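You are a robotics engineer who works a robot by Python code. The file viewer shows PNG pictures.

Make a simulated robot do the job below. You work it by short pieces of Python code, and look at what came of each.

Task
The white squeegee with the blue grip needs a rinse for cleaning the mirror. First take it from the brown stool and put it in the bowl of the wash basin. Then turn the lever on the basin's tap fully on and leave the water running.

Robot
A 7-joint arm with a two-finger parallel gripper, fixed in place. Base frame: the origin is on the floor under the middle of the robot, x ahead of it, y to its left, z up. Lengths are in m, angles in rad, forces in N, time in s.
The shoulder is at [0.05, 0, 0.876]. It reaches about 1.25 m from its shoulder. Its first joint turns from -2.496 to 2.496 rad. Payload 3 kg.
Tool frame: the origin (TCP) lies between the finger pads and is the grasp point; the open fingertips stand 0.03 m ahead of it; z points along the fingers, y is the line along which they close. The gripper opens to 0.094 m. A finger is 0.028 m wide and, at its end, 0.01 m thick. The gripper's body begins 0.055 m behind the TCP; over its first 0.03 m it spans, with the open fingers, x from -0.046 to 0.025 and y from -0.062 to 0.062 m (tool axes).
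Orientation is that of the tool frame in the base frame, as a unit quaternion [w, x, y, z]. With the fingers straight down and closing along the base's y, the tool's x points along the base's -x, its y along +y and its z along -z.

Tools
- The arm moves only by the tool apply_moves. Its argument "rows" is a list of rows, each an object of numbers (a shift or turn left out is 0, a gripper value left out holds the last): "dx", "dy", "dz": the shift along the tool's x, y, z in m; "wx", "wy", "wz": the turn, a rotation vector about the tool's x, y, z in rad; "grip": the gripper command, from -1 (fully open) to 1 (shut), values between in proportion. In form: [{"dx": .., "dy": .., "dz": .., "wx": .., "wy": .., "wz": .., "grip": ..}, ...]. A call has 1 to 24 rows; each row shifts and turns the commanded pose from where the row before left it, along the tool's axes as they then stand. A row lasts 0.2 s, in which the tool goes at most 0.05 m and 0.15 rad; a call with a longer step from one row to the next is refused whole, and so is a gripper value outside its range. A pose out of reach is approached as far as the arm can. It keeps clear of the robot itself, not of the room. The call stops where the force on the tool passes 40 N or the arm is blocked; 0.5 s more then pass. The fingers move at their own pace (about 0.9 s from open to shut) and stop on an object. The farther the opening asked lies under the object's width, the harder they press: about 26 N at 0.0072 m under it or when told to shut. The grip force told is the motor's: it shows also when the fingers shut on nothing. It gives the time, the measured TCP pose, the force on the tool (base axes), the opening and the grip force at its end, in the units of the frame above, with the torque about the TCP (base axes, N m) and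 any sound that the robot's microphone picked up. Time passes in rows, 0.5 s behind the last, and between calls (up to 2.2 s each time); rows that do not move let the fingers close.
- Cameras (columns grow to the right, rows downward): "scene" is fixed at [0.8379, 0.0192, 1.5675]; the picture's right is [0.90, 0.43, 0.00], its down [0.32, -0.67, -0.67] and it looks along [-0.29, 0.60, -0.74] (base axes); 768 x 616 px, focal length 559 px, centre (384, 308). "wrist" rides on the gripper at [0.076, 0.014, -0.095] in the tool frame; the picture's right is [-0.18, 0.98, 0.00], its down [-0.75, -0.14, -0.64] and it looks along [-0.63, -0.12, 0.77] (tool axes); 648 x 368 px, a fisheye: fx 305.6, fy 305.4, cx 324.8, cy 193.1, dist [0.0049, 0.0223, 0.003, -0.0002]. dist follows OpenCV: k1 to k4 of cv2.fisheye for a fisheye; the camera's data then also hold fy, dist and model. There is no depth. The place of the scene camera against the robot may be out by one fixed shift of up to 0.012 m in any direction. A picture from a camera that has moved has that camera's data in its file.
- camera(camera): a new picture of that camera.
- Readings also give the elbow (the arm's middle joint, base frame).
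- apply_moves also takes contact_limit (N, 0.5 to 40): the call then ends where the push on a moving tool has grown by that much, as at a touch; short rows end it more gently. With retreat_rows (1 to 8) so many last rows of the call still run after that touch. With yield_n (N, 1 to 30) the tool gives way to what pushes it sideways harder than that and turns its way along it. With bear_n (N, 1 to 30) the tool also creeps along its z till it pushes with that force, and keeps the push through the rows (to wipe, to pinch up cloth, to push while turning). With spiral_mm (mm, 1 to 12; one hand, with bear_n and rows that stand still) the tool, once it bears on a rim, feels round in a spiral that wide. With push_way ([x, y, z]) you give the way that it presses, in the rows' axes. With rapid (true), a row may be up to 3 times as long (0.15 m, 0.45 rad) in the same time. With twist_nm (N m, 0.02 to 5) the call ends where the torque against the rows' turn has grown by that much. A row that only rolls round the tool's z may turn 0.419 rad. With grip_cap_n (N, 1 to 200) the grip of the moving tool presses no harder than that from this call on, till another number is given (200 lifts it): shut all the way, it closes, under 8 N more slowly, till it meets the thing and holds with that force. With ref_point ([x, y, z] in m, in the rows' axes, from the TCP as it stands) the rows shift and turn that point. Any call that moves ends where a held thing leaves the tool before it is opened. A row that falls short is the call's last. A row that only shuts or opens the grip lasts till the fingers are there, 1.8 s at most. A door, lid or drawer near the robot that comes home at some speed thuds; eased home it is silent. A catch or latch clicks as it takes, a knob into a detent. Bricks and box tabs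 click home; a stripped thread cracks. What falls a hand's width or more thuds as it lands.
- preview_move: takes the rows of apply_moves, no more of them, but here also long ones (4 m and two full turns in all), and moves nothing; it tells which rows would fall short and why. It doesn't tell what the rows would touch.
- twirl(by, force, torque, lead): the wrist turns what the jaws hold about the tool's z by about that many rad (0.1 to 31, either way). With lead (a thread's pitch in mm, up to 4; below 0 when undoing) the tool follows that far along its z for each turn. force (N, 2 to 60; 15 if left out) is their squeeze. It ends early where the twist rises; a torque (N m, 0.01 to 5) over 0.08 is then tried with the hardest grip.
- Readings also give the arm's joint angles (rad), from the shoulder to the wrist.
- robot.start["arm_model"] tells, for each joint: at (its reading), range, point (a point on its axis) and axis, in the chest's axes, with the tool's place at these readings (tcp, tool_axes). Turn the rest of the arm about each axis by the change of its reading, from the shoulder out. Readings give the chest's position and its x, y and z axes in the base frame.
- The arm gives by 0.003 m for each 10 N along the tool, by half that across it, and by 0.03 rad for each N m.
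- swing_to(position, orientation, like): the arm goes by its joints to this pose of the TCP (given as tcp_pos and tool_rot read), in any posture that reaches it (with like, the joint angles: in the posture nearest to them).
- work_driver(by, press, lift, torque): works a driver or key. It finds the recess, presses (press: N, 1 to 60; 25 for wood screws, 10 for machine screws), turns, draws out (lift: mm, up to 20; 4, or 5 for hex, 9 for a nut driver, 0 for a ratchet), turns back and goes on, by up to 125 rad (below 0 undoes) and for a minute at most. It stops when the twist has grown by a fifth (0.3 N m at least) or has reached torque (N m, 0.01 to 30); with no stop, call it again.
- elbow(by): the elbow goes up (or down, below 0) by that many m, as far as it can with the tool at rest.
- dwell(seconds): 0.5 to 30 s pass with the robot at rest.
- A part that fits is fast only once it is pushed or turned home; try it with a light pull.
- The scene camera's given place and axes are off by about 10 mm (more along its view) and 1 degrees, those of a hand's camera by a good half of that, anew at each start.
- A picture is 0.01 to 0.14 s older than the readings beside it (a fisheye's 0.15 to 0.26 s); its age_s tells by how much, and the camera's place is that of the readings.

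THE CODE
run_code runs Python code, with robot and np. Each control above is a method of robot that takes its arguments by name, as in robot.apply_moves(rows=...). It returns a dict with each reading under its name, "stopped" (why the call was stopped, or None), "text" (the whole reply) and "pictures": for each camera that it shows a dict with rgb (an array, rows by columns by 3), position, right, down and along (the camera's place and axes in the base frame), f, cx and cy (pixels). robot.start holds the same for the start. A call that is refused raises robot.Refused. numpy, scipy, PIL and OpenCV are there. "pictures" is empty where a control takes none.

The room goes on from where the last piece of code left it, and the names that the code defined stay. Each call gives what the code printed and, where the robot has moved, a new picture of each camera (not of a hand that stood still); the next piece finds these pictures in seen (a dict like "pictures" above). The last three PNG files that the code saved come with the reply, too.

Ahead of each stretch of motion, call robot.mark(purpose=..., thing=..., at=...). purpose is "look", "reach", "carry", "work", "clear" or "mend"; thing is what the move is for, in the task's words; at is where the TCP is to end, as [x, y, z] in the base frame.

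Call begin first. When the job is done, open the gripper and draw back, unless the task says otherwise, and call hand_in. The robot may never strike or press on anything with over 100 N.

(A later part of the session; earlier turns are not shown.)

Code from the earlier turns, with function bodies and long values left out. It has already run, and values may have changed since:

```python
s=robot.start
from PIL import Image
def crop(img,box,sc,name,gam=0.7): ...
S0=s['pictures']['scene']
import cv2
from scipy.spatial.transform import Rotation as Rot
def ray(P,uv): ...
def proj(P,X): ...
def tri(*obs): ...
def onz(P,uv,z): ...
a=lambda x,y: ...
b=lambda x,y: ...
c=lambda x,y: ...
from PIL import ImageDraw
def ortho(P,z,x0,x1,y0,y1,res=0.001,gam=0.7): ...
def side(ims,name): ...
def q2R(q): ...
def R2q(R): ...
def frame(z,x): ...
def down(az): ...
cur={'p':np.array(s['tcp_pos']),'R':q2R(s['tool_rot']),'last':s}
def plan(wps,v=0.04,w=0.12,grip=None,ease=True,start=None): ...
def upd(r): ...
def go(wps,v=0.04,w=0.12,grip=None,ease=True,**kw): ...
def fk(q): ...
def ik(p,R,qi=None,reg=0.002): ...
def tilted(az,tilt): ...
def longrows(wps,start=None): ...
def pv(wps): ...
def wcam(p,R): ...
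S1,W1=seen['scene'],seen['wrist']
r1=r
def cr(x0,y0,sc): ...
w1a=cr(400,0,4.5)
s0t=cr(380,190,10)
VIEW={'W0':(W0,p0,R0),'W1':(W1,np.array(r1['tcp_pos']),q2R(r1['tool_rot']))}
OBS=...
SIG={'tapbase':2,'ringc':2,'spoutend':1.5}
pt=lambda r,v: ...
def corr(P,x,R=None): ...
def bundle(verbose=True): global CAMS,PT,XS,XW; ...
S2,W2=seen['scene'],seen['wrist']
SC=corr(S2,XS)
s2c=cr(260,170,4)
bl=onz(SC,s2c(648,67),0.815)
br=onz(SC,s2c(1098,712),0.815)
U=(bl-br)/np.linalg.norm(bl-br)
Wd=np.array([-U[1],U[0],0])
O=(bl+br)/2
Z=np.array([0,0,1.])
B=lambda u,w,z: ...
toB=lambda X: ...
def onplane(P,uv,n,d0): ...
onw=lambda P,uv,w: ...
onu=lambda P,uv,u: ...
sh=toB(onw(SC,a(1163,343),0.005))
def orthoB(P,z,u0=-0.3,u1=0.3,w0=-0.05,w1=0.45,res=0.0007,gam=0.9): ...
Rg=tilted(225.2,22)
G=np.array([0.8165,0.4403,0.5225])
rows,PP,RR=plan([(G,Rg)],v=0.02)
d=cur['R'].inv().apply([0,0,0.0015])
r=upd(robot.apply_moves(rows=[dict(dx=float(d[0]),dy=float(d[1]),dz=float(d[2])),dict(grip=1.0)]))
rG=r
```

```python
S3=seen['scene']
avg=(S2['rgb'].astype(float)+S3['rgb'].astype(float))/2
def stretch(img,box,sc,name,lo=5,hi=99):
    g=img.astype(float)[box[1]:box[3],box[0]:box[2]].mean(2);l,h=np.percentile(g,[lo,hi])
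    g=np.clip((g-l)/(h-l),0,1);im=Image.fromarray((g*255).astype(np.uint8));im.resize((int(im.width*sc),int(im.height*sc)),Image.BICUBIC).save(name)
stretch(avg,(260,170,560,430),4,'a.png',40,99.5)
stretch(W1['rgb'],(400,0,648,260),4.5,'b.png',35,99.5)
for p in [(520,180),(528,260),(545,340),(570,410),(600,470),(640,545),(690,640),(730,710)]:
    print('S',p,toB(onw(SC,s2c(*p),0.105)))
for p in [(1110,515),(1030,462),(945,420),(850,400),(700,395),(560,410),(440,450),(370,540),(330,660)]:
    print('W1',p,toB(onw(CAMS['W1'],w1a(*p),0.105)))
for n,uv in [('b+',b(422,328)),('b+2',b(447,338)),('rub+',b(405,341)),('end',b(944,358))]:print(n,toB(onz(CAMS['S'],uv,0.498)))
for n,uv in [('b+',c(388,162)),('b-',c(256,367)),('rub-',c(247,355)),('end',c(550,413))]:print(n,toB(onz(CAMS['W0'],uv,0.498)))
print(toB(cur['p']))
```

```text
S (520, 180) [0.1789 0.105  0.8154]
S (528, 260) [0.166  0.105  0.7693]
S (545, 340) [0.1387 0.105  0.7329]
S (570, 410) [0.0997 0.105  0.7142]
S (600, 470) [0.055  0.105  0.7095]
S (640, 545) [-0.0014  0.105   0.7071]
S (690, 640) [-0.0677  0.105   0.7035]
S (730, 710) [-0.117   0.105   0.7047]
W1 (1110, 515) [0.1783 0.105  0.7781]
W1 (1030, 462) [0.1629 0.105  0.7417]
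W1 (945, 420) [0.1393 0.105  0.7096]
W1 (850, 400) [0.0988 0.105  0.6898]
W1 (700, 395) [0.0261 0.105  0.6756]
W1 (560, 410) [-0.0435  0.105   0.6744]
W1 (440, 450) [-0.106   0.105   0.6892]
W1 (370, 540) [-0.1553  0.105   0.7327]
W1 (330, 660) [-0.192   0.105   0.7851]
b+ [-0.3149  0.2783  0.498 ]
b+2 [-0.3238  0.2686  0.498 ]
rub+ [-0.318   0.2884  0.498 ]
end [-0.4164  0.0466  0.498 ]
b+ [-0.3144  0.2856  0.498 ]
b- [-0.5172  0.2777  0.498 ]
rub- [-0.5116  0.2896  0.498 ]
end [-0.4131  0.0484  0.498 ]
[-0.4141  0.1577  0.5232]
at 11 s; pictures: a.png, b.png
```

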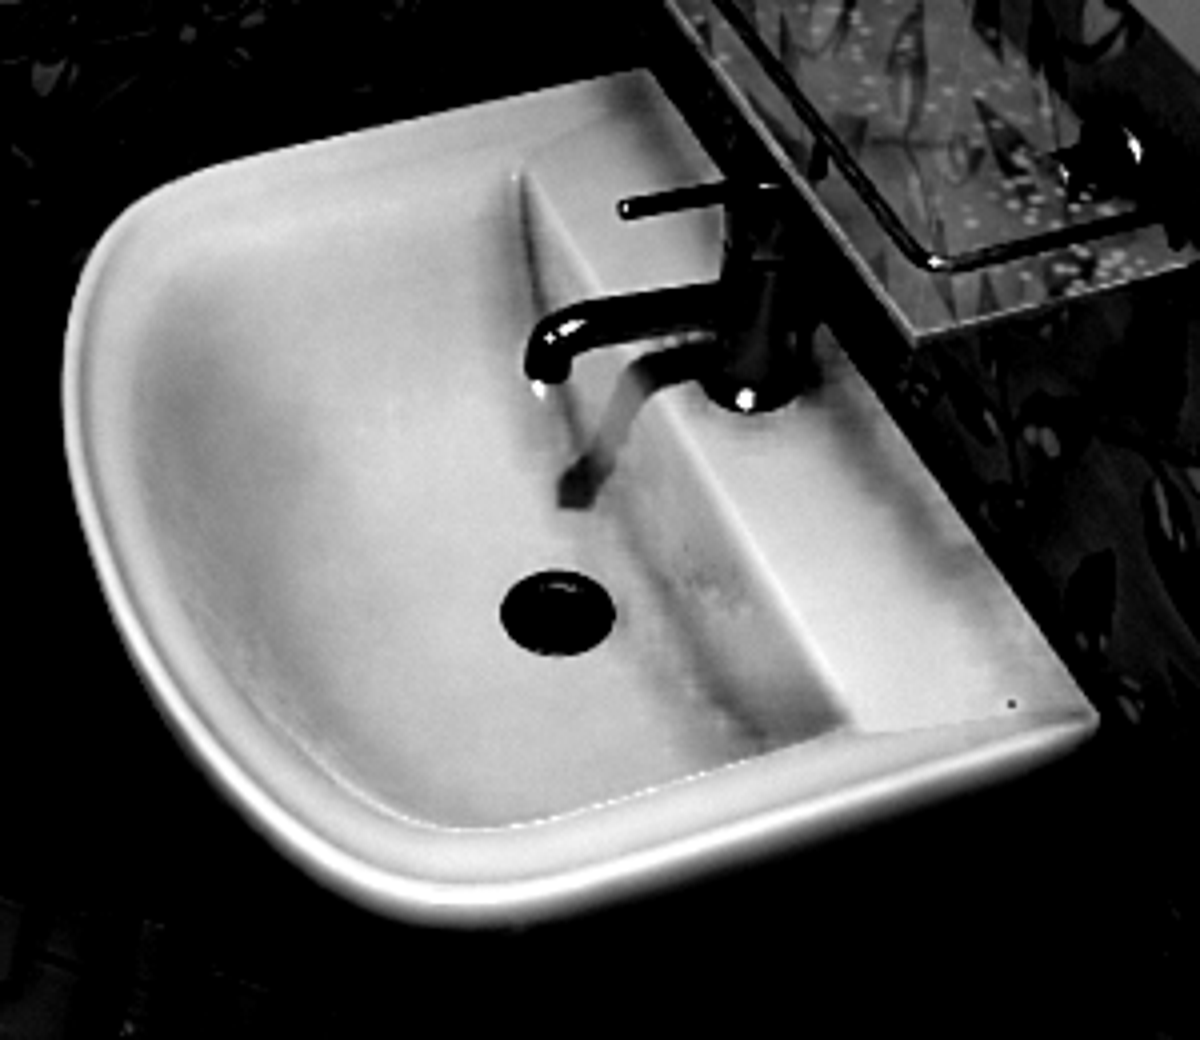

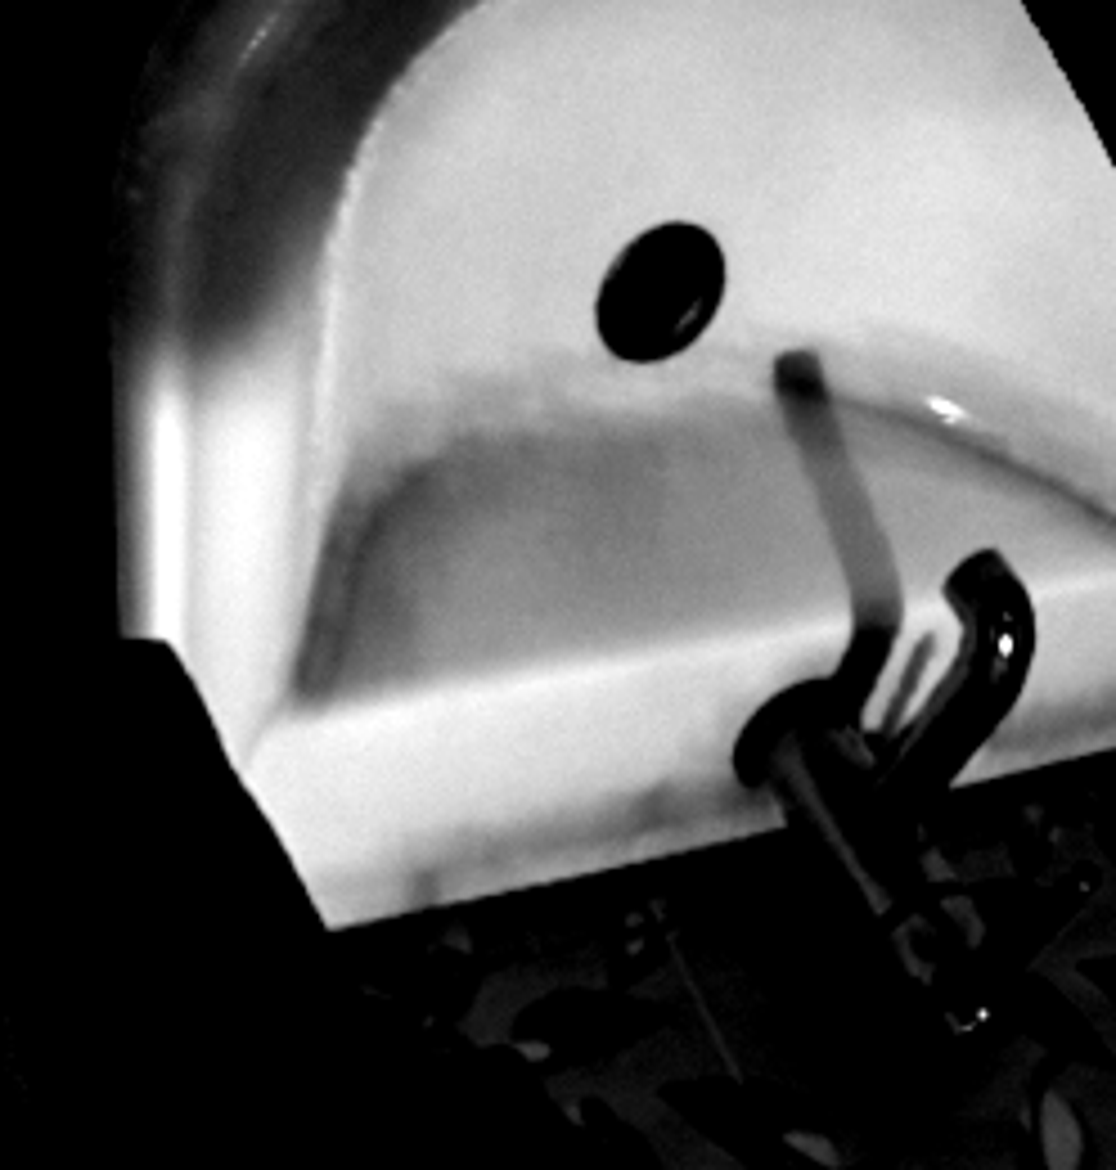

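```python
def boxedges(lo,hi):
    E=[];import itertools
    C=[np.array(v) for v in itertools.product(*zip(lo,hi))]
    for i in range(8):
        for j in range(i+1,8):
            if (C[i]!=C[j]).sum()==1:E.append((C[i],C[j]))
    return E
def ring(z,r,n=24):
    P=[np.array([r*np.cos(t),r*np.sin(t),z]) for t in np.linspace(0,2*np.pi,n+1)];return list(zip(P[:-1],P[1:]))
HE=boxedges([-0.024,-0.04,-0.105],[0.024,0.04,-0.055])+boxedges([-0.046,-0.016,-0.105],[-0.024,0.016,-0.07])+ring(-0.12,0.035)+ring(-0.15,0.04)+boxedges([0.065,0.0,-0.115],[0.095,0.028,-0.085])
def overlay(P,img,rr,box,sc,E):
    im=Image.fromarray((255*(img/255.)**0.7).astype(np.uint8)).crop(box);im=im.resize((im.width*sc,im.height*sc),Image.LANCZOS);d=ImageDraw.Draw(im)
    for e in E:
        uv=(proj(P,np.array([pt(rr,e[0]),pt(rr,e[1])]))-box[:2])*sc;d.line([tuple(uv[0]),tuple(uv[1])],fill=(255,0,255))
    return im
side([overlay(CAMS['S'],S0['rgb'],s,(230,110,390,345),5,HE),overlay(CAMS['S'],S1['rgb'],r1,(250,220,430,445),5,HE)],'a.png')
```

```text
at 11 s; pictures: a.png
```

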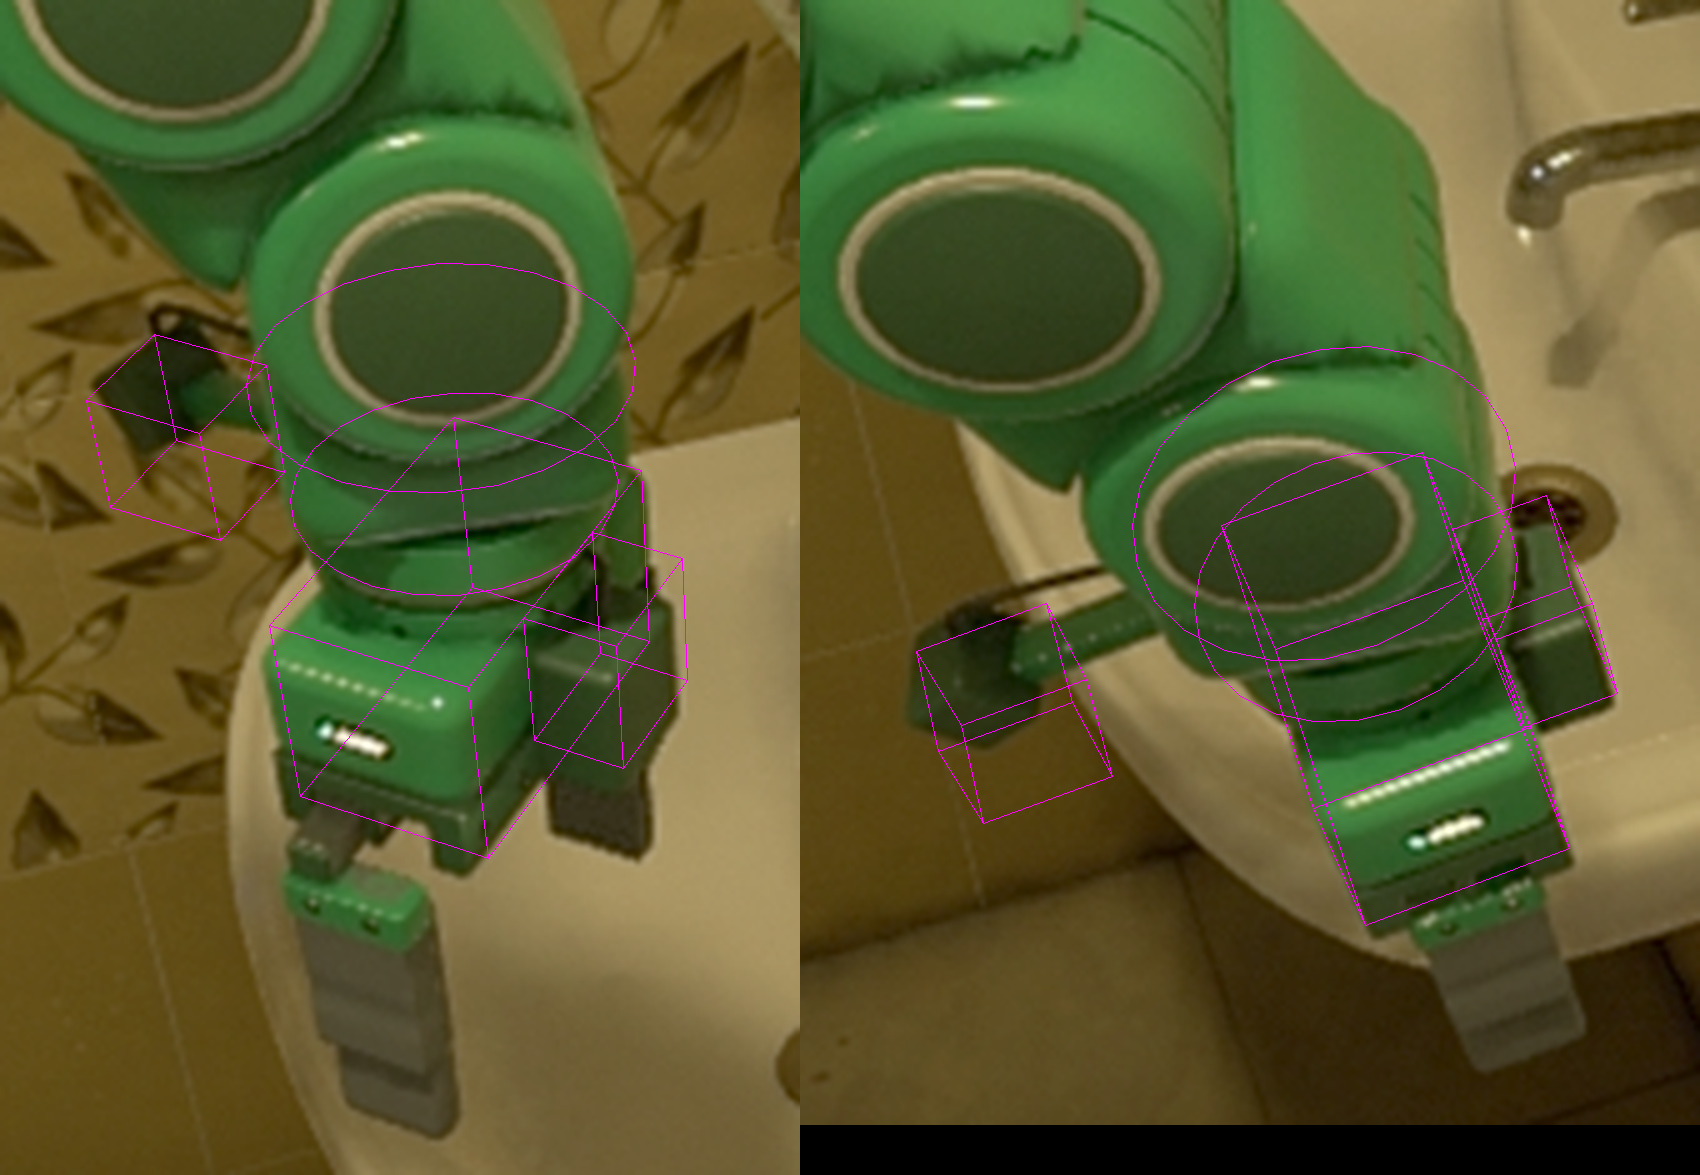

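```python
pG=np.array(rG['tcp_pos']);RG=q2R(rG['tool_rot'])
toT=lambda X:RG.inv().apply(np.array(X)-pG)
SQ=toT([B(-0.315,0.287,0.491),B(-0.515,0.287,0.491),B(-0.415,0.047,0.492),B(-0.323,0.268,0.492),B(-0.507,0.268,0.492),B(-0.415,0.287,0.491),B(-0.415,0.12,0.492)])
COM=toT(B(-0.415,0.19,0.502));print(SQ)
Bm=np.c_[U,Wd,Z]
def toBs(X): return (np.atleast_2d(X)-O)@Bm
def bowlz(u,w):
    rho=((np.abs(u)/0.203)**3.5+(np.maximum(w-0.15,0)/0.195)**3.5)**(1/3.5)
    z=0.667+0.138*np.minimum(rho,1.02)**4.2
    return np.maximum(z,np.clip(0.667+(0.10-w)/0.008*0.14,0,0.815))
def boxpts(lo,hi,n=5):
    g=np.array(np.meshgrid(*[np.linspace(l,h,n) for l,h in zip(lo,hi)])).reshape(3,-1).T
    return g[(np.isclose(g,lo)|np.isclose(g,hi)).any(1)]
def cyl(z0,z1,r,n=16,m=4): return np.array([[r*np.cos(t),r*np.sin(t),z] for z in np.linspace(z0,z1,m) for t in np.linspace(0,2*np.pi,n,endpoint=False)])
def handpts(gap):
    return np.vstack([boxpts([-0.025,-0.041,-0.10],[0.025,0.041,-0.053]),boxpts([-0.047,-0.017,-0.12],[-0.025,0.017,-0.062],4),cyl(-0.10,-0.12,0.036,m=2),cyl(-0.125,-0.2,0.048,m=6),
     boxpts([0.068,-0.002,-0.12],[0.097,0.03,-0.088],3),boxpts([-0.014,-gap/2-0.016,-0.053],[0.014,gap/2+0.016,0.01],4),boxpts([-0.014,-gap/2-0.01,0.01],[0.014,gap/2+0.01,0.03],3)])
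HP=handpts(0.05)
def seg(P,a_,b_):
    a_=np.array(a_);b_=np.array(b_);t=np.clip((P-a_)@(b_-a_)/((b_-a_)@(b_-a_)),0,1);return np.linalg.norm(P-a_-t[:,None]*(b_-a_),axis=1)
print('spout axis',[toB(onu(CAMS['S'],s0t(*p),0.002)) for p in[(620,560),(290,610),(200,635),(168,700),(168,745)]])
print('lever',[toB(onu(CAMS['S'],s0t(*p),0.002)) for p in[(640,277),(368,322),(735,205),(715,400)]])
def tapdist(Pb):
    return np.min([seg(Pb,[.002,.05,.86],[.002,.14,.872])-0.012,seg(Pb,[.002,.14,.872],[.002,.158,.862])-0.012,seg(Pb,[.002,.158,.862],[.002,.16,.848])-0.012,seg(Pb,[.002,.049,.81],[.002,.049,.93])-0.024,seg(Pb,[.002,.05,.925],[.002,.12,.933])-0.005],axis=0)
def pose(x):
    # x: u,w,z of TCP, yaw, pitch, roll of the squeegee
    R=Rot.from_rotvec(Z*x[3])*Rot.from_rotvec(U*x[4])*Rot.from_rotvec(Wd*x[5])*RG
    return B(*x[:3]),R
from scipy.optimize import minimize
def ev(x):
    p,R=pose(x);sq=toBs(p+R.apply(SQ));h=toBs(p+R.apply(HP))
    return sq,sq[:,2]-bowlz(sq[:,0],sq[:,1]),tapdist(h).min(),(h[:,2]-bowlz(h[:,0],h[:,1])).min(),(p+R.apply(COM))[2]
for yaw in (40,55,70,80,90,100,115,130):
    best=None
    for u0 in(-0.02,0.03,0.07):
        def full(y):return np.r_[y[:3],np.radians(yaw),y[3:]]
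        o=minimize(lambda y:ev(full(y))[4]+0.25*ev(full(y))[1][:3].sum(),[u0,0.21,0.8,0,0],method='SLSQP',
          constraints=[{'type':'ineq','fun':lambda y:np.r_[ev(full(y))[1],ev(full(y))[2]-0.015,ev(full(y))[3]-0.001,ev(full(y))[0][:,1]-0.108]}],options={'maxiter':200})
        if o.success and(best is None or o.fun<best.fun):best=o
    if best is not None:
        x=full(best.x);e=ev(x);print(yaw,x[:3],np.degrees(x[4:]).round(1),'com',round(e[4],3),'gaps',e[1][:3],'tap',round(e[2],3),e[0][:3].round(3).tolist())
```

```text
[[ 0.132   0.099  -0.0185]
 [ 0.1319 -0.101  -0.0185]
 [-0.091  -0.0008  0.0704]
 [ 0.114   0.091  -0.0123]
 [ 0.1139 -0.093  -0.0124]
 [ 0.132  -0.001  -0.0185]
 [-0.0233 -0.0009  0.043 ]]
spout axis [array([0.002 , 0.0647, 0.86  ]), array([0.002 , 0.1333, 0.8688]), array([0.002 , 0.1515, 0.8682]), array([0.002 , 0.1578, 0.8537]), array([0.002 , 0.1576, 0.842 ])]
lever [array([0.002 , 0.0661, 0.9291]), array([0.002 , 0.1201, 0.934 ]), array([0.002 , 0.048 , 0.9406]), array([0.002 , 0.0478, 0.8947])]
40 [-0.0467  0.259   0.7636] [40.4 -4.5] com 0.768 gaps [ 0.012 -0.    -0.   ] tap 0.015 [[-0.042, 0.412, 0.829], [-0.202, 0.291, 0.817], [-0.004, 0.211, 0.668]]
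55 [0.0693 0.2073 0.7743] [26.2 -9.1] com 0.77 gaps [ 0.      0.1138 -0.    ] tap 0.015 [[0.028, 0.362, 0.817], [-0.097, 0.209, 0.789], [0.142, 0.162, 0.698]]
70 [0.0283 0.1639 0.7359] [17.  34.9] com 0.729 gaps [-0.      0.1246  0.    ] tap 0.015 [[-0.089, 0.274, 0.694], [-0.114, 0.108, 0.804], [0.114, 0.113, 0.679]]
80 [0.0284 0.191  0.7432] [17.  21.6] com 0.734 gaps [-0.      0.1106 -0.    ] tap 0.015 [[-0.099, 0.295, 0.718], [-0.11, 0.108, 0.788], [0.122, 0.162, 0.683]]
90 [0.0276 0.2128 0.747 ] [16.1  9.3] com 0.736 gaps [-0.      0.0938 -0.    ] tap 0.015 [[-0.11, 0.305, 0.737], [-0.101, 0.108, 0.768], [0.125, 0.207, 0.687]]
100 [0.0253 0.2309 0.7502] [12.4  0.9] com 0.736 gaps [-0.     0.077 -0.   ] tap 0.015 [[-0.123, 0.305, 0.745], [-0.088, 0.108, 0.748], [0.125, 0.247, 0.696]]
115 [-0.1239  0.2524  0.7823] [29. -6.] com 0.779 gaps [ 0.0091  0.     -0.    ] tap 0.085 [[-0.279, 0.293, 0.826], [-0.204, 0.108, 0.808], [-0.051, 0.289, 0.701]]
130 [-0.0759  0.2449  0.7901] [  0.1 -35. ] com 0.772 gaps [ 0.0038  0.0152 -0.    ] tap 0.015 [[-0.239, 0.238, 0.821], [-0.134, 0.112, 0.706], [-0.002, 0.329, 0.764]]
at 11 s; pictures: none, as the robot has not moved
```

```python
from scipy.optimize import differential_evolution
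def cost(x,cl=0.015):
    sq,g,td,hb,cz=ev(x)
    return cz+0.35*g[:3].max()+20*(np.maximum(-g,0).sum()+max(cl-td,0)+max(0.001-hb,0)+np.maximum(0.108-sq[:,1],0).sum()+np.maximum(sq[:,2]-0.785,0).sum()*0.2)
def show(x):
    e=ev(x);print(np.array(x[:3]),np.degrees(x[3:]).round(1),'com',round(e[4],3),'gaps',e[1][:3],'tap',round(e[2],3),'bowl',round(e[3],3),e[0][:3].round(3).tolist())
for yr in((50,85),(85,100),(100,130)):
  for pr in((-30,0),(0,30)):
    o=differential_evolution(cost,[(-0.08,0.12),(0.15,0.3),(0.69,0.8),tuple(np.radians(yr)),tuple(np.radians(pr)),(-0.5,0.3)],maxiter=60,popsize=12,seed=1,tol=1e-4,polish=False)
    print(round(o.fun,4),end=' ');show(o.x)
```

```text
0.8019 [-0.0245  0.1766  0.79  ] [ 77.  -12.9  -8.2] com 0.762 gaps [0.0023 0.0001 0.1134] tap 0.015 bowl 0.086 [[-0.12, 0.304, 0.744], [-0.159, 0.11, 0.716], [0.088, 0.154, 0.785]]
0.7745 [0.0379 0.2023 0.7497] [84.9 13.6 16. ] com 0.738 gaps [0.0003 0.1037 0.0009] tap 0.015 bowl 0.04 [[-0.093, 0.301, 0.723], [-0.098, 0.108, 0.777], [0.137, 0.184, 0.695]]
0.7742 [0.0525 0.2315 0.7689] [99.3 -0.2  4. ] com 0.748 gaps [0.     0.0757 0.0049] tap 0.015 bowl 0.052 [[-0.091, 0.306, 0.73], [-0.058, 0.109, 0.743], [0.162, 0.246, 0.738]]
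0.7666 [0.0259 0.2305 0.7514] [99.3 13.1  1.8] com 0.738 gaps [0.0013 0.0814 0.0006] tap 0.016 bowl 0.038 [[-0.122, 0.306, 0.746], [-0.088, 0.108, 0.753], [0.126, 0.245, 0.696]]
0.7633 [0.0272 0.255  0.7714] [118.9  -8.7  -1.4] com 0.746 gaps [0.0002 0.0505 0.001 ] tap 0.016 bowl 0.04 [[-0.129, 0.283, 0.722], [-0.032, 0.108, 0.718], [0.127, 0.31, 0.757]]
0.7624 [0.023  0.2446 0.7579] [108.8   5.4  -3. ] com 0.74 gaps [0.0004 0.0643 0.0005] tap 0.015 bowl 0.037 [[-0.134, 0.297, 0.743], [-0.07, 0.108, 0.733], [0.124, 0.28, 0.716]]
at 11 s; pictures: none, as the robot has not moved
```

```python
rad=np.radians
def inside(u,w): return ((np.abs(u)/0.256)**5+(np.maximum(w,0)/0.39)**5)<1
def basin_d(Pb):
    # rough signed clearance to the basin
    u,w,z=Pb.T;ins=inside(u,w)
    rho=((np.abs(u)/0.256)**5+(np.maximum(w,0)/0.39)**5)**0.2
    dout=(rho-1)*0.256;dz=np.maximum(z-0.82,0)+np.maximum(0.62-z,0)
    return np.where(ins,z-np.minimum(bowlz(u,w),0.82),np.hypot(dout,dz))
def shelf_d(Pb):
    lo=np.array([-0.25,0,1.05]);hi=np.array([0.26,0.122,1.09]);return np.linalg.norm(np.maximum(np.maximum(lo-Pb,Pb-hi),0),axis=1)
def check(PP,RR,held=True,HPp=None):
    for p,R in zip(PP,RR):
        h=toBs(p+R.apply(HP if HPp is None else HPp));sq=toBs(p+R.apply(SQ))
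        print(toB(p).round(3),'hand: basin %.3f tap %.3f shelf %.3f'%(basin_d(h).min(),tapdist(h).min(),shelf_d(h).min()),('sq: basin %.3f tap %.3f wall %.3f'%(basin_d(sq).min(),tapdist(sq).min(),sq[:,1].min())) if held else '')
P_=lambda u,w,z,y,pi,ro:pose([u,w,z,rad(y),rad(pi),rad(ro)])
XF=[0.018,0.246,0.757,rad(107),rad(5),rad(-2)];show(XF)
wps=[P_(-0.418,0.175,0.60,0,0,0),P_(-0.415,0.255,0.84,10,2,0),P_(-0.24,0.285,0.915,55,4,0),P_(-0.06,0.268,0.89,98,5,-1),P_(0.012,0.254,0.835,107,5,-2)]
rows,PP,RR=plan(wps,v=0.042,w=0.14);print(len(rows));check(PP,RR)
print(robot.preview_move(rows=rows[:24])['text'])
print(pv(wps+[pose(XF)])['text'])
```

```text
[0.018 0.246 0.757] [107.   5.  -2.] com 0.739 gaps [-0.0147  0.0631  0.0048] tap 0.019 bowl 0.034 [[-0.137, 0.303, 0.74], [-0.079, 0.112, 0.733], [0.121, 0.278, 0.716]]
24
[-0.415  0.16   0.537] hand: basin 0.111 tap 0.383 shelf 0.351 sq: basin 0.132 tap 0.473 wall 0.050
[-0.417  0.167  0.566] hand: basin 0.113 tap 0.378 shelf 0.327 sq: basin 0.109 tap 0.456 wall 0.056
[-0.418  0.176  0.605] hand: basin 0.115 tap 0.375 shelf 0.298 sq: basin 0.084 tap 0.435 wall 0.066
[-0.42   0.188  0.646] hand: basin 0.119 tap 0.376 shelf 0.270 sq: basin 0.077 tap 0.419 wall 0.077
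[-0.423  0.201  0.69 ] hand: basin 0.123 tap 0.379 shelf 0.247 sq: basin 0.084 tap 0.407 wall 0.090
[-0.425  0.214  0.733] hand: basin 0.127 tap 0.381 shelf 0.230 sq: basin 0.091 tap 0.401 wall 0.105
[-0.426  0.228  0.774] hand: basin 0.127 tap 0.381 shelf 0.222 sq: basin 0.097 tap 0.398 wall 0.119
[-0.423  0.241  0.809] hand: basin 0.125 tap 0.379 shelf 0.220 sq: basin 0.101 tap 0.397 wall 0.133
[-0.417  0.253  0.835] hand: basin 0.119 tap 0.373 shelf 0.216 sq: basin 0.101 tap 0.389 wall 0.145
[-0.404  0.262  0.854] hand: basin 0.110 tap 0.363 shelf 0.207 sq: basin 0.106 tap 0.366 wall 0.156
[-0.38   0.269  0.872] hand: basin 0.090 tap 0.344 shelf 0.193 sq: basin 0.084 tap 0.328 wall 0.169
[-0.349  0.275  0.889] hand: basin 0.071 tap 0.318 shelf 0.178 sq: basin 0.050 tap 0.285 wall 0.181
[-0.314  0.28   0.902] hand: basin 0.063 tap 0.290 shelf 0.158 sq: basin 0.047 tap 0.240 wall 0.194
[-0.278  0.283  0.911] hand: basin 0.060 tap 0.264 shelf 0.146 sq: basin 0.058 tap 0.197 wall 0.207
[-0.245  0.285  0.915] hand: basin 0.062 tap 0.241 shelf 0.140 sq: basin 0.064 tap 0.160 wall 0.220
[-0.214  0.285  0.914] hand: basin 0.064 tap 0.218 shelf 0.134 sq: basin 0.091 tap 0.131 wall 0.233
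[-0.182  0.284  0.912] hand: basin 0.062 tap 0.185 shelf 0.128 sq: basin 0.083 tap 0.109 wall 0.237
[-0.15   0.281  0.908] hand: basin 0.088 tap 0.151 shelf 0.120 sq: basin 0.071 tap 0.096 wall 0.213
[-0.118  0.277  0.903] hand: basin 0.117 tap 0.119 shelf 0.110 sq: basin 0.061 tap 0.095 wall 0.190
[-0.085  0.272  0.896] hand: basin 0.132 tap 0.091 shelf 0.097 sq: basin 0.057 tap 0.105 wall 0.167
[-0.054  0.267  0.888] hand: basin 0.139 tap 0.069 shelf 0.085 sq: basin 0.051 tap 0.102 wall 0.148
[-0.022  0.261  0.867] hand: basin 0.128 tap 0.052 shelf 0.075 sq: basin 0.032 tap 0.098 wall 0.135
[0.001 0.256 0.845] hand: basin 0.113 tap 0.041 shelf 0.068 sq: basin 0.031 tap 0.080 wall 0.125
[0.012 0.254 0.835] hand: basin 0.105 tap 0.037 shelf 0.068 sq: basin 0.044 tap 0.073 wall 0.120
every row is in reach
every row is in reach
at 11 s; pictures: scene, wrist
```

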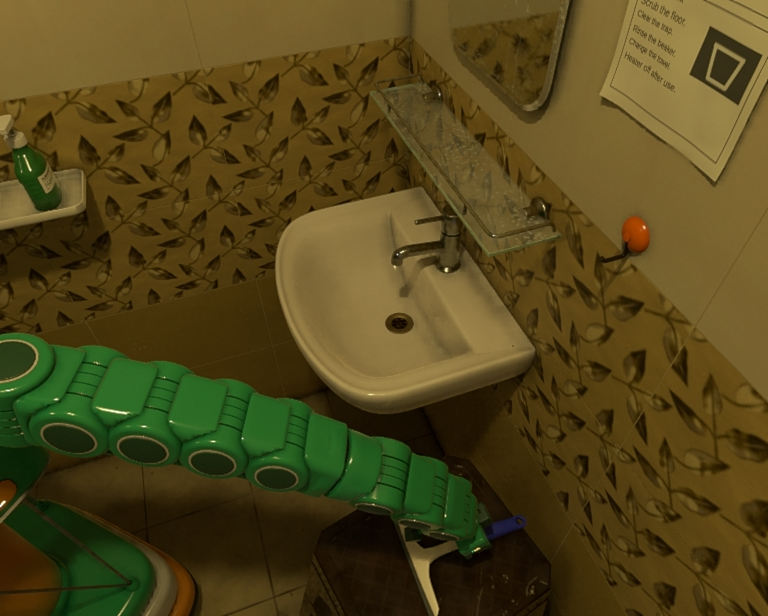

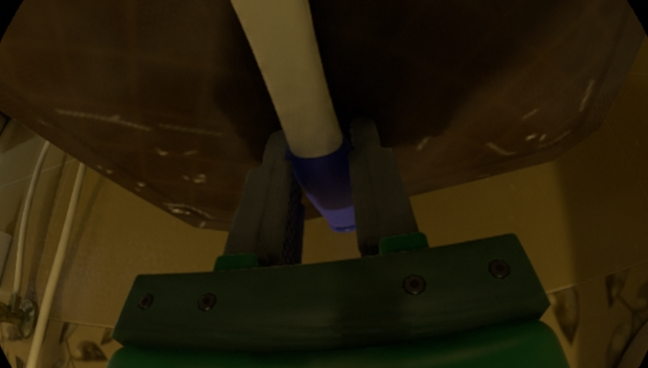

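```python
robot.mark(purpose="carry",thing="squeegee to the bowl of the wash basin",at=B(0.02,0.246,0.765).tolist())
r4=go([P_(-0.418,0.175,0.60,0,0,0),P_(-0.415,0.245,0.82,8,2,0),P_(-0.37,0.272,0.89,22,3,0)],v=0.04)
```

```text
time: 13.4
tcp_pos: [0.7015, 0.39, 0.8892]
tool_rot: [0.14, -0.543, 0.823, 0.088]
ft_force: [0.4, 0.2, 0.0]
torque: [-0.01, 0.02, 0.0]
finger_gap: 0.026
grip_force: 25.9
joint angles: [-0.621, 0.281, 0.145, 0.321, 0.056, 0.25, -0.826]
elbow: [0.4913, 0.204, 1.2826]
joints allow a turn about the tool's z of: [4.014, -2.269]
chest position: [-0.0007, -0.001, 0.9617]
chest axes: [[1.0, 0.0004, -0.0001], [-0.0004, 1.0, -0.0001], [0.0001, 0.0001, 1.0]]
at 13 s; pictures: scene, wrist
```

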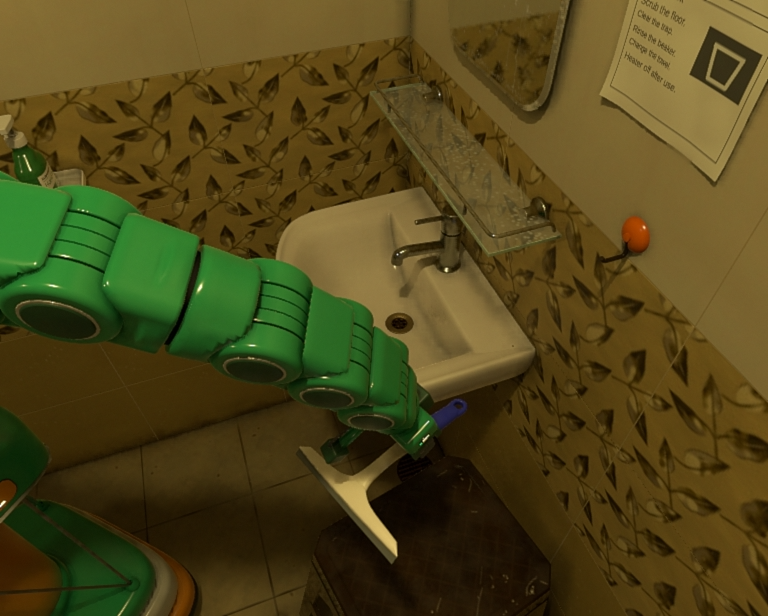

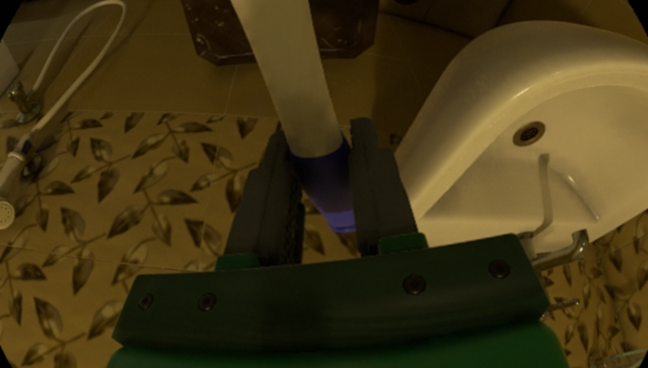

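```python
S4,W4=seen['scene'],seen['wrist']
E=[(SQ[0],SQ[1]),(SQ[5],SQ[2]),(SQ[0],SQ[3]),(SQ[1],SQ[4])]
overlay(CAMS['S'],S4['rgb'],r4,(280,370,490,580),5,E).save('a.png')
crop(W4['rgb'],(480,100,648,340),5,'b.png')
for n in('drain','levertip','spoutend'):print(n,(proj(corr(W4,XW),PT[n])[0]-[480,100])*5)
```

```text
drain [231.6518 159.7681]
levertip [477.0767 998.6313]
spoutend [487.1313 654.9687]
at 13 s; pictures: a.png, b.png
```

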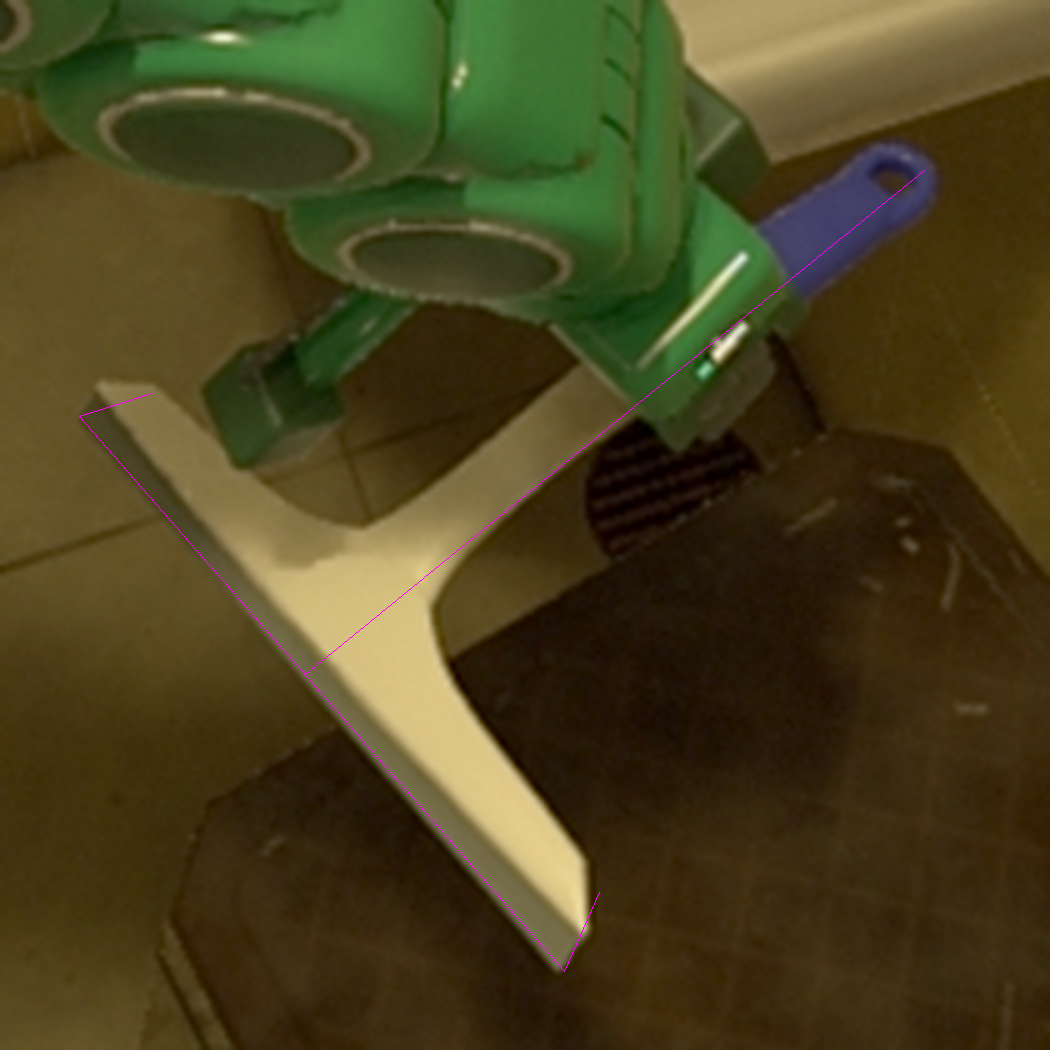

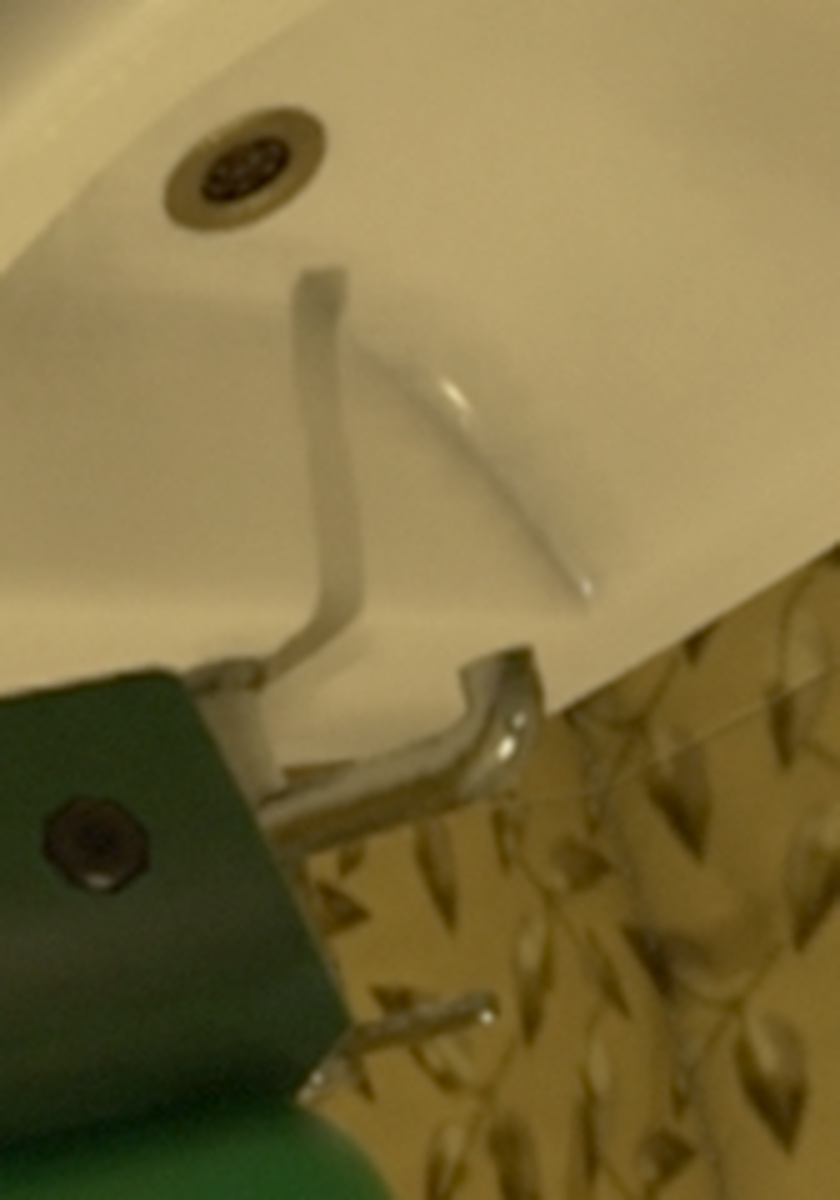

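```python
w4=cr(480,100,5)
VIEW['W4']=(W4,np.array(r4['tcp_pos']),q2R(r4['tool_rot']))
OBS['drain']['W4']=w4(246,170);OBS['levertip']['W4']=w4(483,1008);OBS['spoutend']['W4']=w4(499,672)
bundle(False)
for n in('drain','levertip','spoutend','tapbase','ringc','m3'):print(n,toB(PT[n]))
wps=[P_(-0.24,0.285,0.915,55,4,0),P_(-0.06,0.268,0.89,98,5,-1),P_(0.016,0.254,0.83,107,5,-2)]
r5=go(wps,v=0.038,w=0.13)
print(toB(cur['p']))
```

```text
drain [-0.0042  0.1555  0.6757]
levertip [0.0025 0.1211 0.9344]
spoutend [-0.0031  0.1627  0.8532]
tapbase [0.0023 0.0505 0.8126]
ringc [0.0013 0.0515 0.8999]
m3 [-0.3637  0.1323  0.4883]
time: 16.9
tcp_pos: [0.4479, 0.6786, 0.8313]
tool_rot: [-0.018, 0.958, -0.243, -0.152]
ft_force: [0.5, 0.4, -0.9]
torque: [0.0, 0.0, 0.01]
finger_gap: 0.026
grip_force: 26.3
joint angles: [-1.045, 0.403, 0.084, 0.162, 0.236, 0.459, -1.81]
elbow: [0.3805, 0.4559, 1.1885]
joints allow a turn about the tool's z of: [4.887, -1.222]
chest position: [-0.0007, -0.001, 0.9617]
chest axes: [[1.0, 0.0004, -0.0001], [-0.0004, 1.0, -0.0001], [0.0001, 0.0001, 1.0]]
[0.0134 0.2527 0.8313]
at 17 s; pictures: scene, wrist
```

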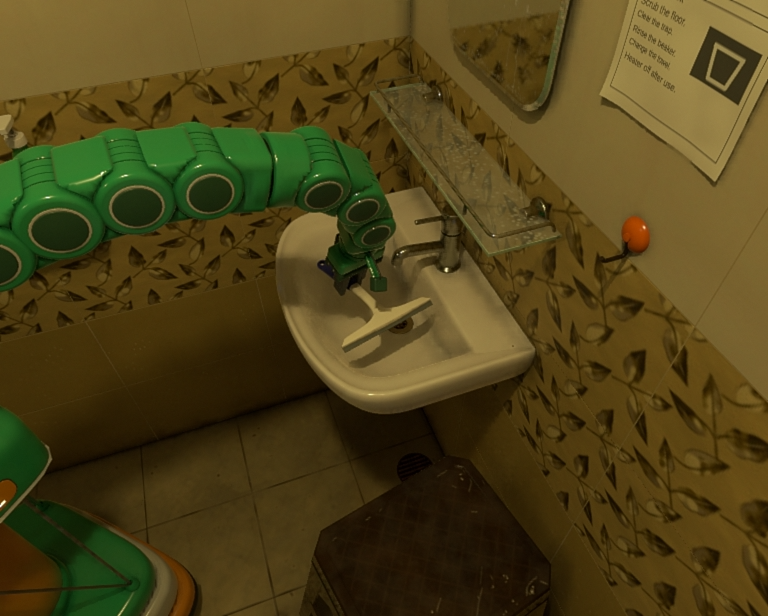

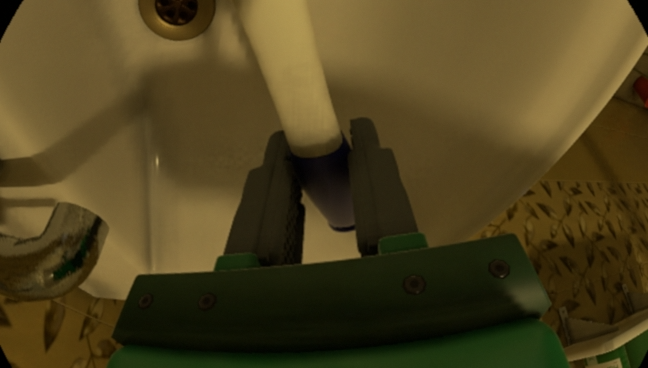

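```python
S5,W5=seen['scene'],seen['wrist']
overlay(CAMS['S'],S5['rgb'],r5,(280,200,480,400),6,E).save('a.png')
crop(W5['rgb'],(0,0,240,320),4,'b.png')
for n in('drain','spoutend'):print(n,proj(corr(W5,XW),PT[n])[0]*4)
```

```text
drain [716.303   35.0616]
spoutend [343.3429 930.6008]
at 17 s; pictures: a.png, b.png
```

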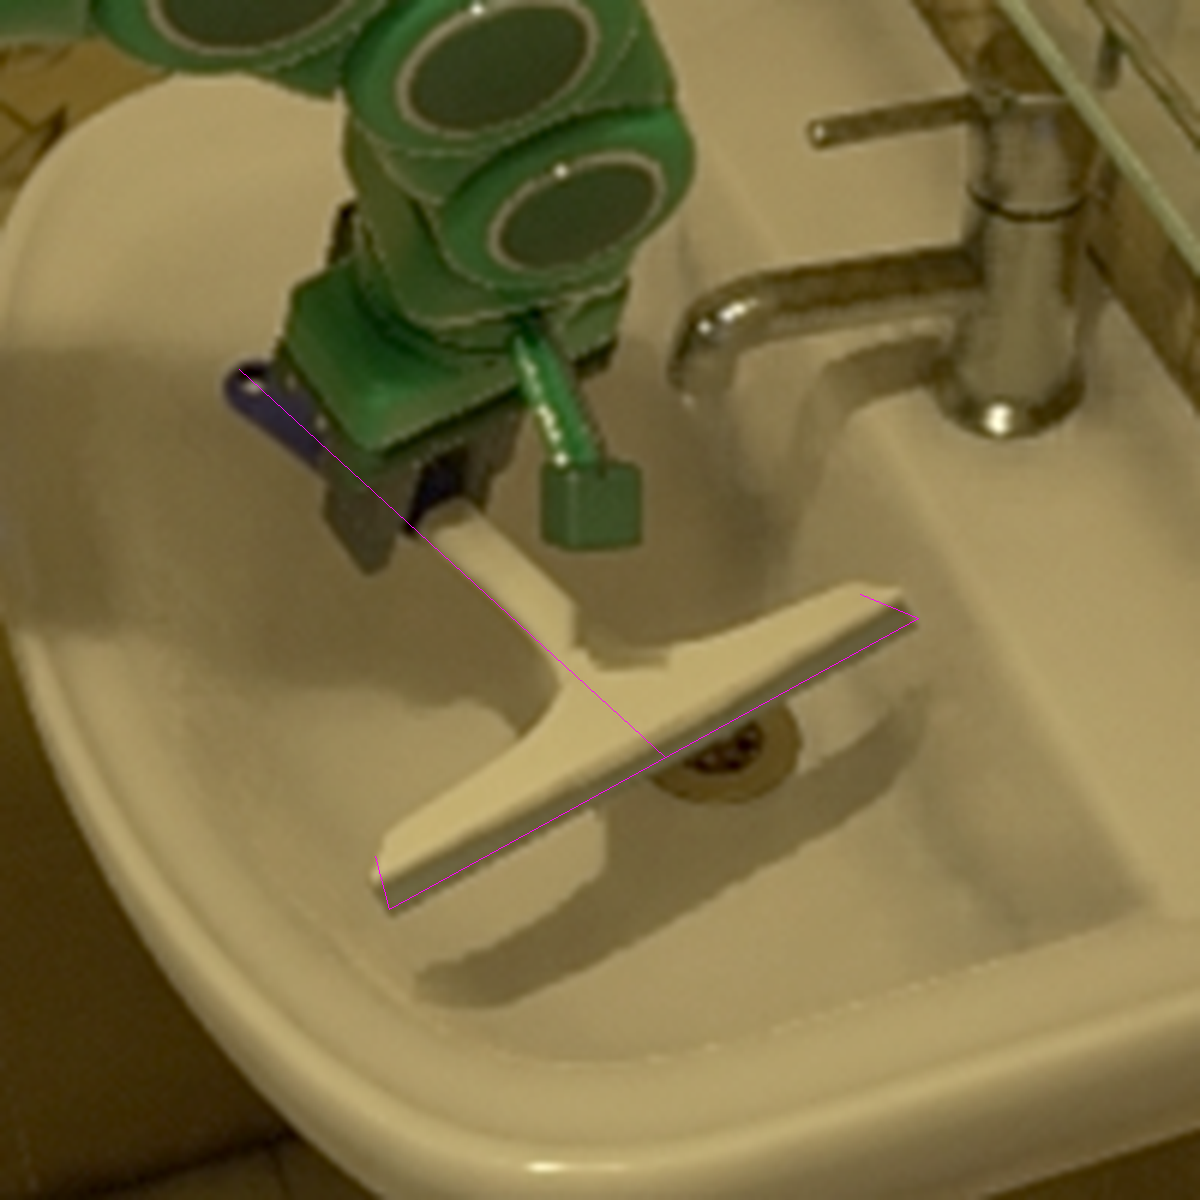

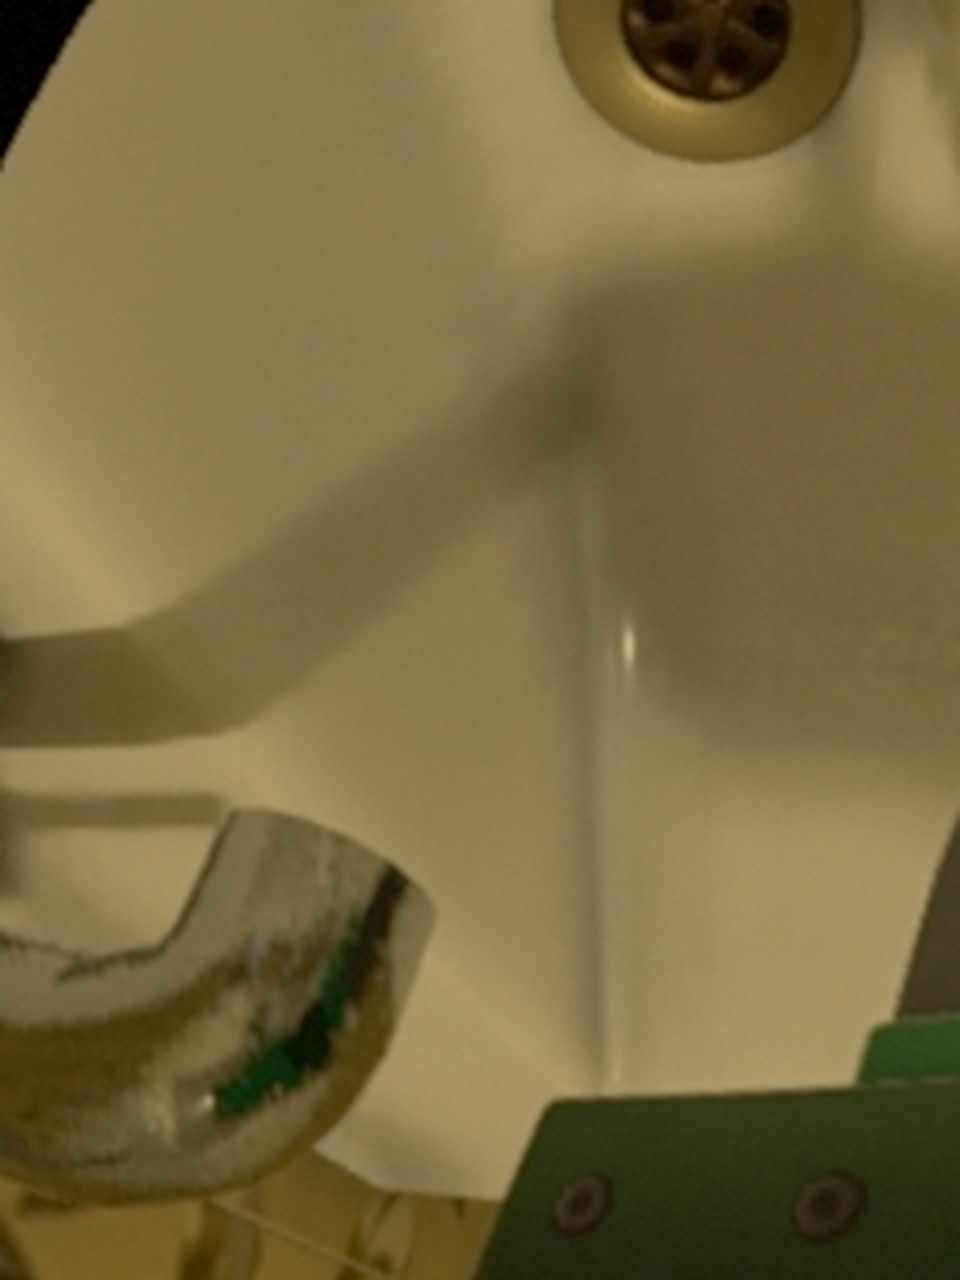

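```python
w5=cr(0,0,4);s5=cr(280,200,6)
VIEW['W5']=(W5,np.array(r5['tcp_pos']),q2R(r5['tool_rot']))
OBS['drain']['W5']=w5(706,16)
OBS['spoutend']={'S':s0t(166,730),'W1':w1a(968,570),'W4':w4(497,662),'W5':w5(335,863)}
OBS['spsh']={'S':s2c(575,497),'W1':w1a(797,365),'W4':w4(320,283)};SIG['spsh']=1.5;SIG['drain']=0.9
bundle(False)
for n in('drain','levertip','spoutend','tapbase','ringc','spsh','m3'):print(n,toB(PT[n]),{k:(proj(CAMS[k],PT[n])[0]-uv).round(1).tolist() for k,uv in OBS[n].items()})
print(XS,XW)
L=PT['spoutend']+np.array([0,0,0.008])-PT['spsh'];L/=L[2];lamp=PT['spsh']+L*(2.35-PT['spsh'][2]);print(L,lamp)
def shadow_pt(X,uv,C):
    d=X-lamp;d/=np.linalg.norm(d);o,e=ray(C,uv)
    t=np.linalg.lstsq(np.c_[d,-e],o-X,rcond=None)[0];Y=X+t[0]*d;return toB(Y),np.linalg.norm(Y-o-t[1]*e)
for i,uv in[(1,s5(415,990)),(0,s5(415,990)),(0,s5(925,700)),(1,s5(925,700))]:
    X=pt(r5,SQ[i]);y,e=shadow_pt(X,uv,CAMS['S']);print(i,toB(X),y,round(e,4),bowlz(y[0],y[1]))
```

```text
drain [-0.006   0.1543  0.6775] {'S': [-0.2, 0.4], 'W1': [0.6, 0.3], 'W4': [-0.6, 0.1], 'W5': [0.2, 0.0]}
levertip [0.0009 0.1205 0.9353] {'S': [0.6, 0.1], 'W0': [-0.4, -0.5], 'W1': [0.3, 0.7], 'W4': [-0.1, -0.0]}
spoutend [-0.0039  0.1621  0.8499] {'S': [-0.4, 1.2], 'W1': [0.2, 0.3], 'W4': [-0.6, -1.5], 'W5': [-0.1, 0.4]}
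tapbase [0.0008 0.05   0.8139] {'S': [-0.2, -1.0], 'W0': [-0.3, 0.1], 'W1': [-0.4, -0.2]}
ringc [-0.0003  0.0513  0.9011] {'S': [-0.3, -1.2], 'W0': [-0.6, -0.8], 'W1': [-0.9, 0.8]}
spsh [0.0678 0.1186 0.6836] {'S': [-1.5, -0.7], 'W1': [-0.5, 0.4], 'W4': [-0.5, -0.1]}
m3 [-0.3645  0.131   0.4901] {'S': [-0.2, -0.0], 'W0': [0.6, 0.3], 'W1': [-0.1, -0.2], 'W2': [-0.1, -0.0]}
[-0.0036 -0.0094 -0.0026  0.0069  0.0042  0.0122] [-0.0002 -0.0003  0.0001  0.0038 -0.0015  0.0018]
[ 0.1141 -0.4676  1.    ] [0.6944 0.0326 2.35  ]
1 [-0.0831  0.1187  0.8054] [-0.0896  0.1237  0.8241] 0.1936 0.6714503215062958
0 [-0.1414  0.3099  0.8132] [-0.1187  0.2991  0.7399] 0.0015 0.7334556842550004
0 [-0.1414  0.3099  0.8132] [-0.2014  0.3382  1.0067] 0.1458 0.8169684171811172
1 [-0.0831  0.1187  0.8054] [-0.058   0.0991  0.7327] 0.0005 0.6822655256565148
at 17 s; pictures: none, as the robot has not moved
```

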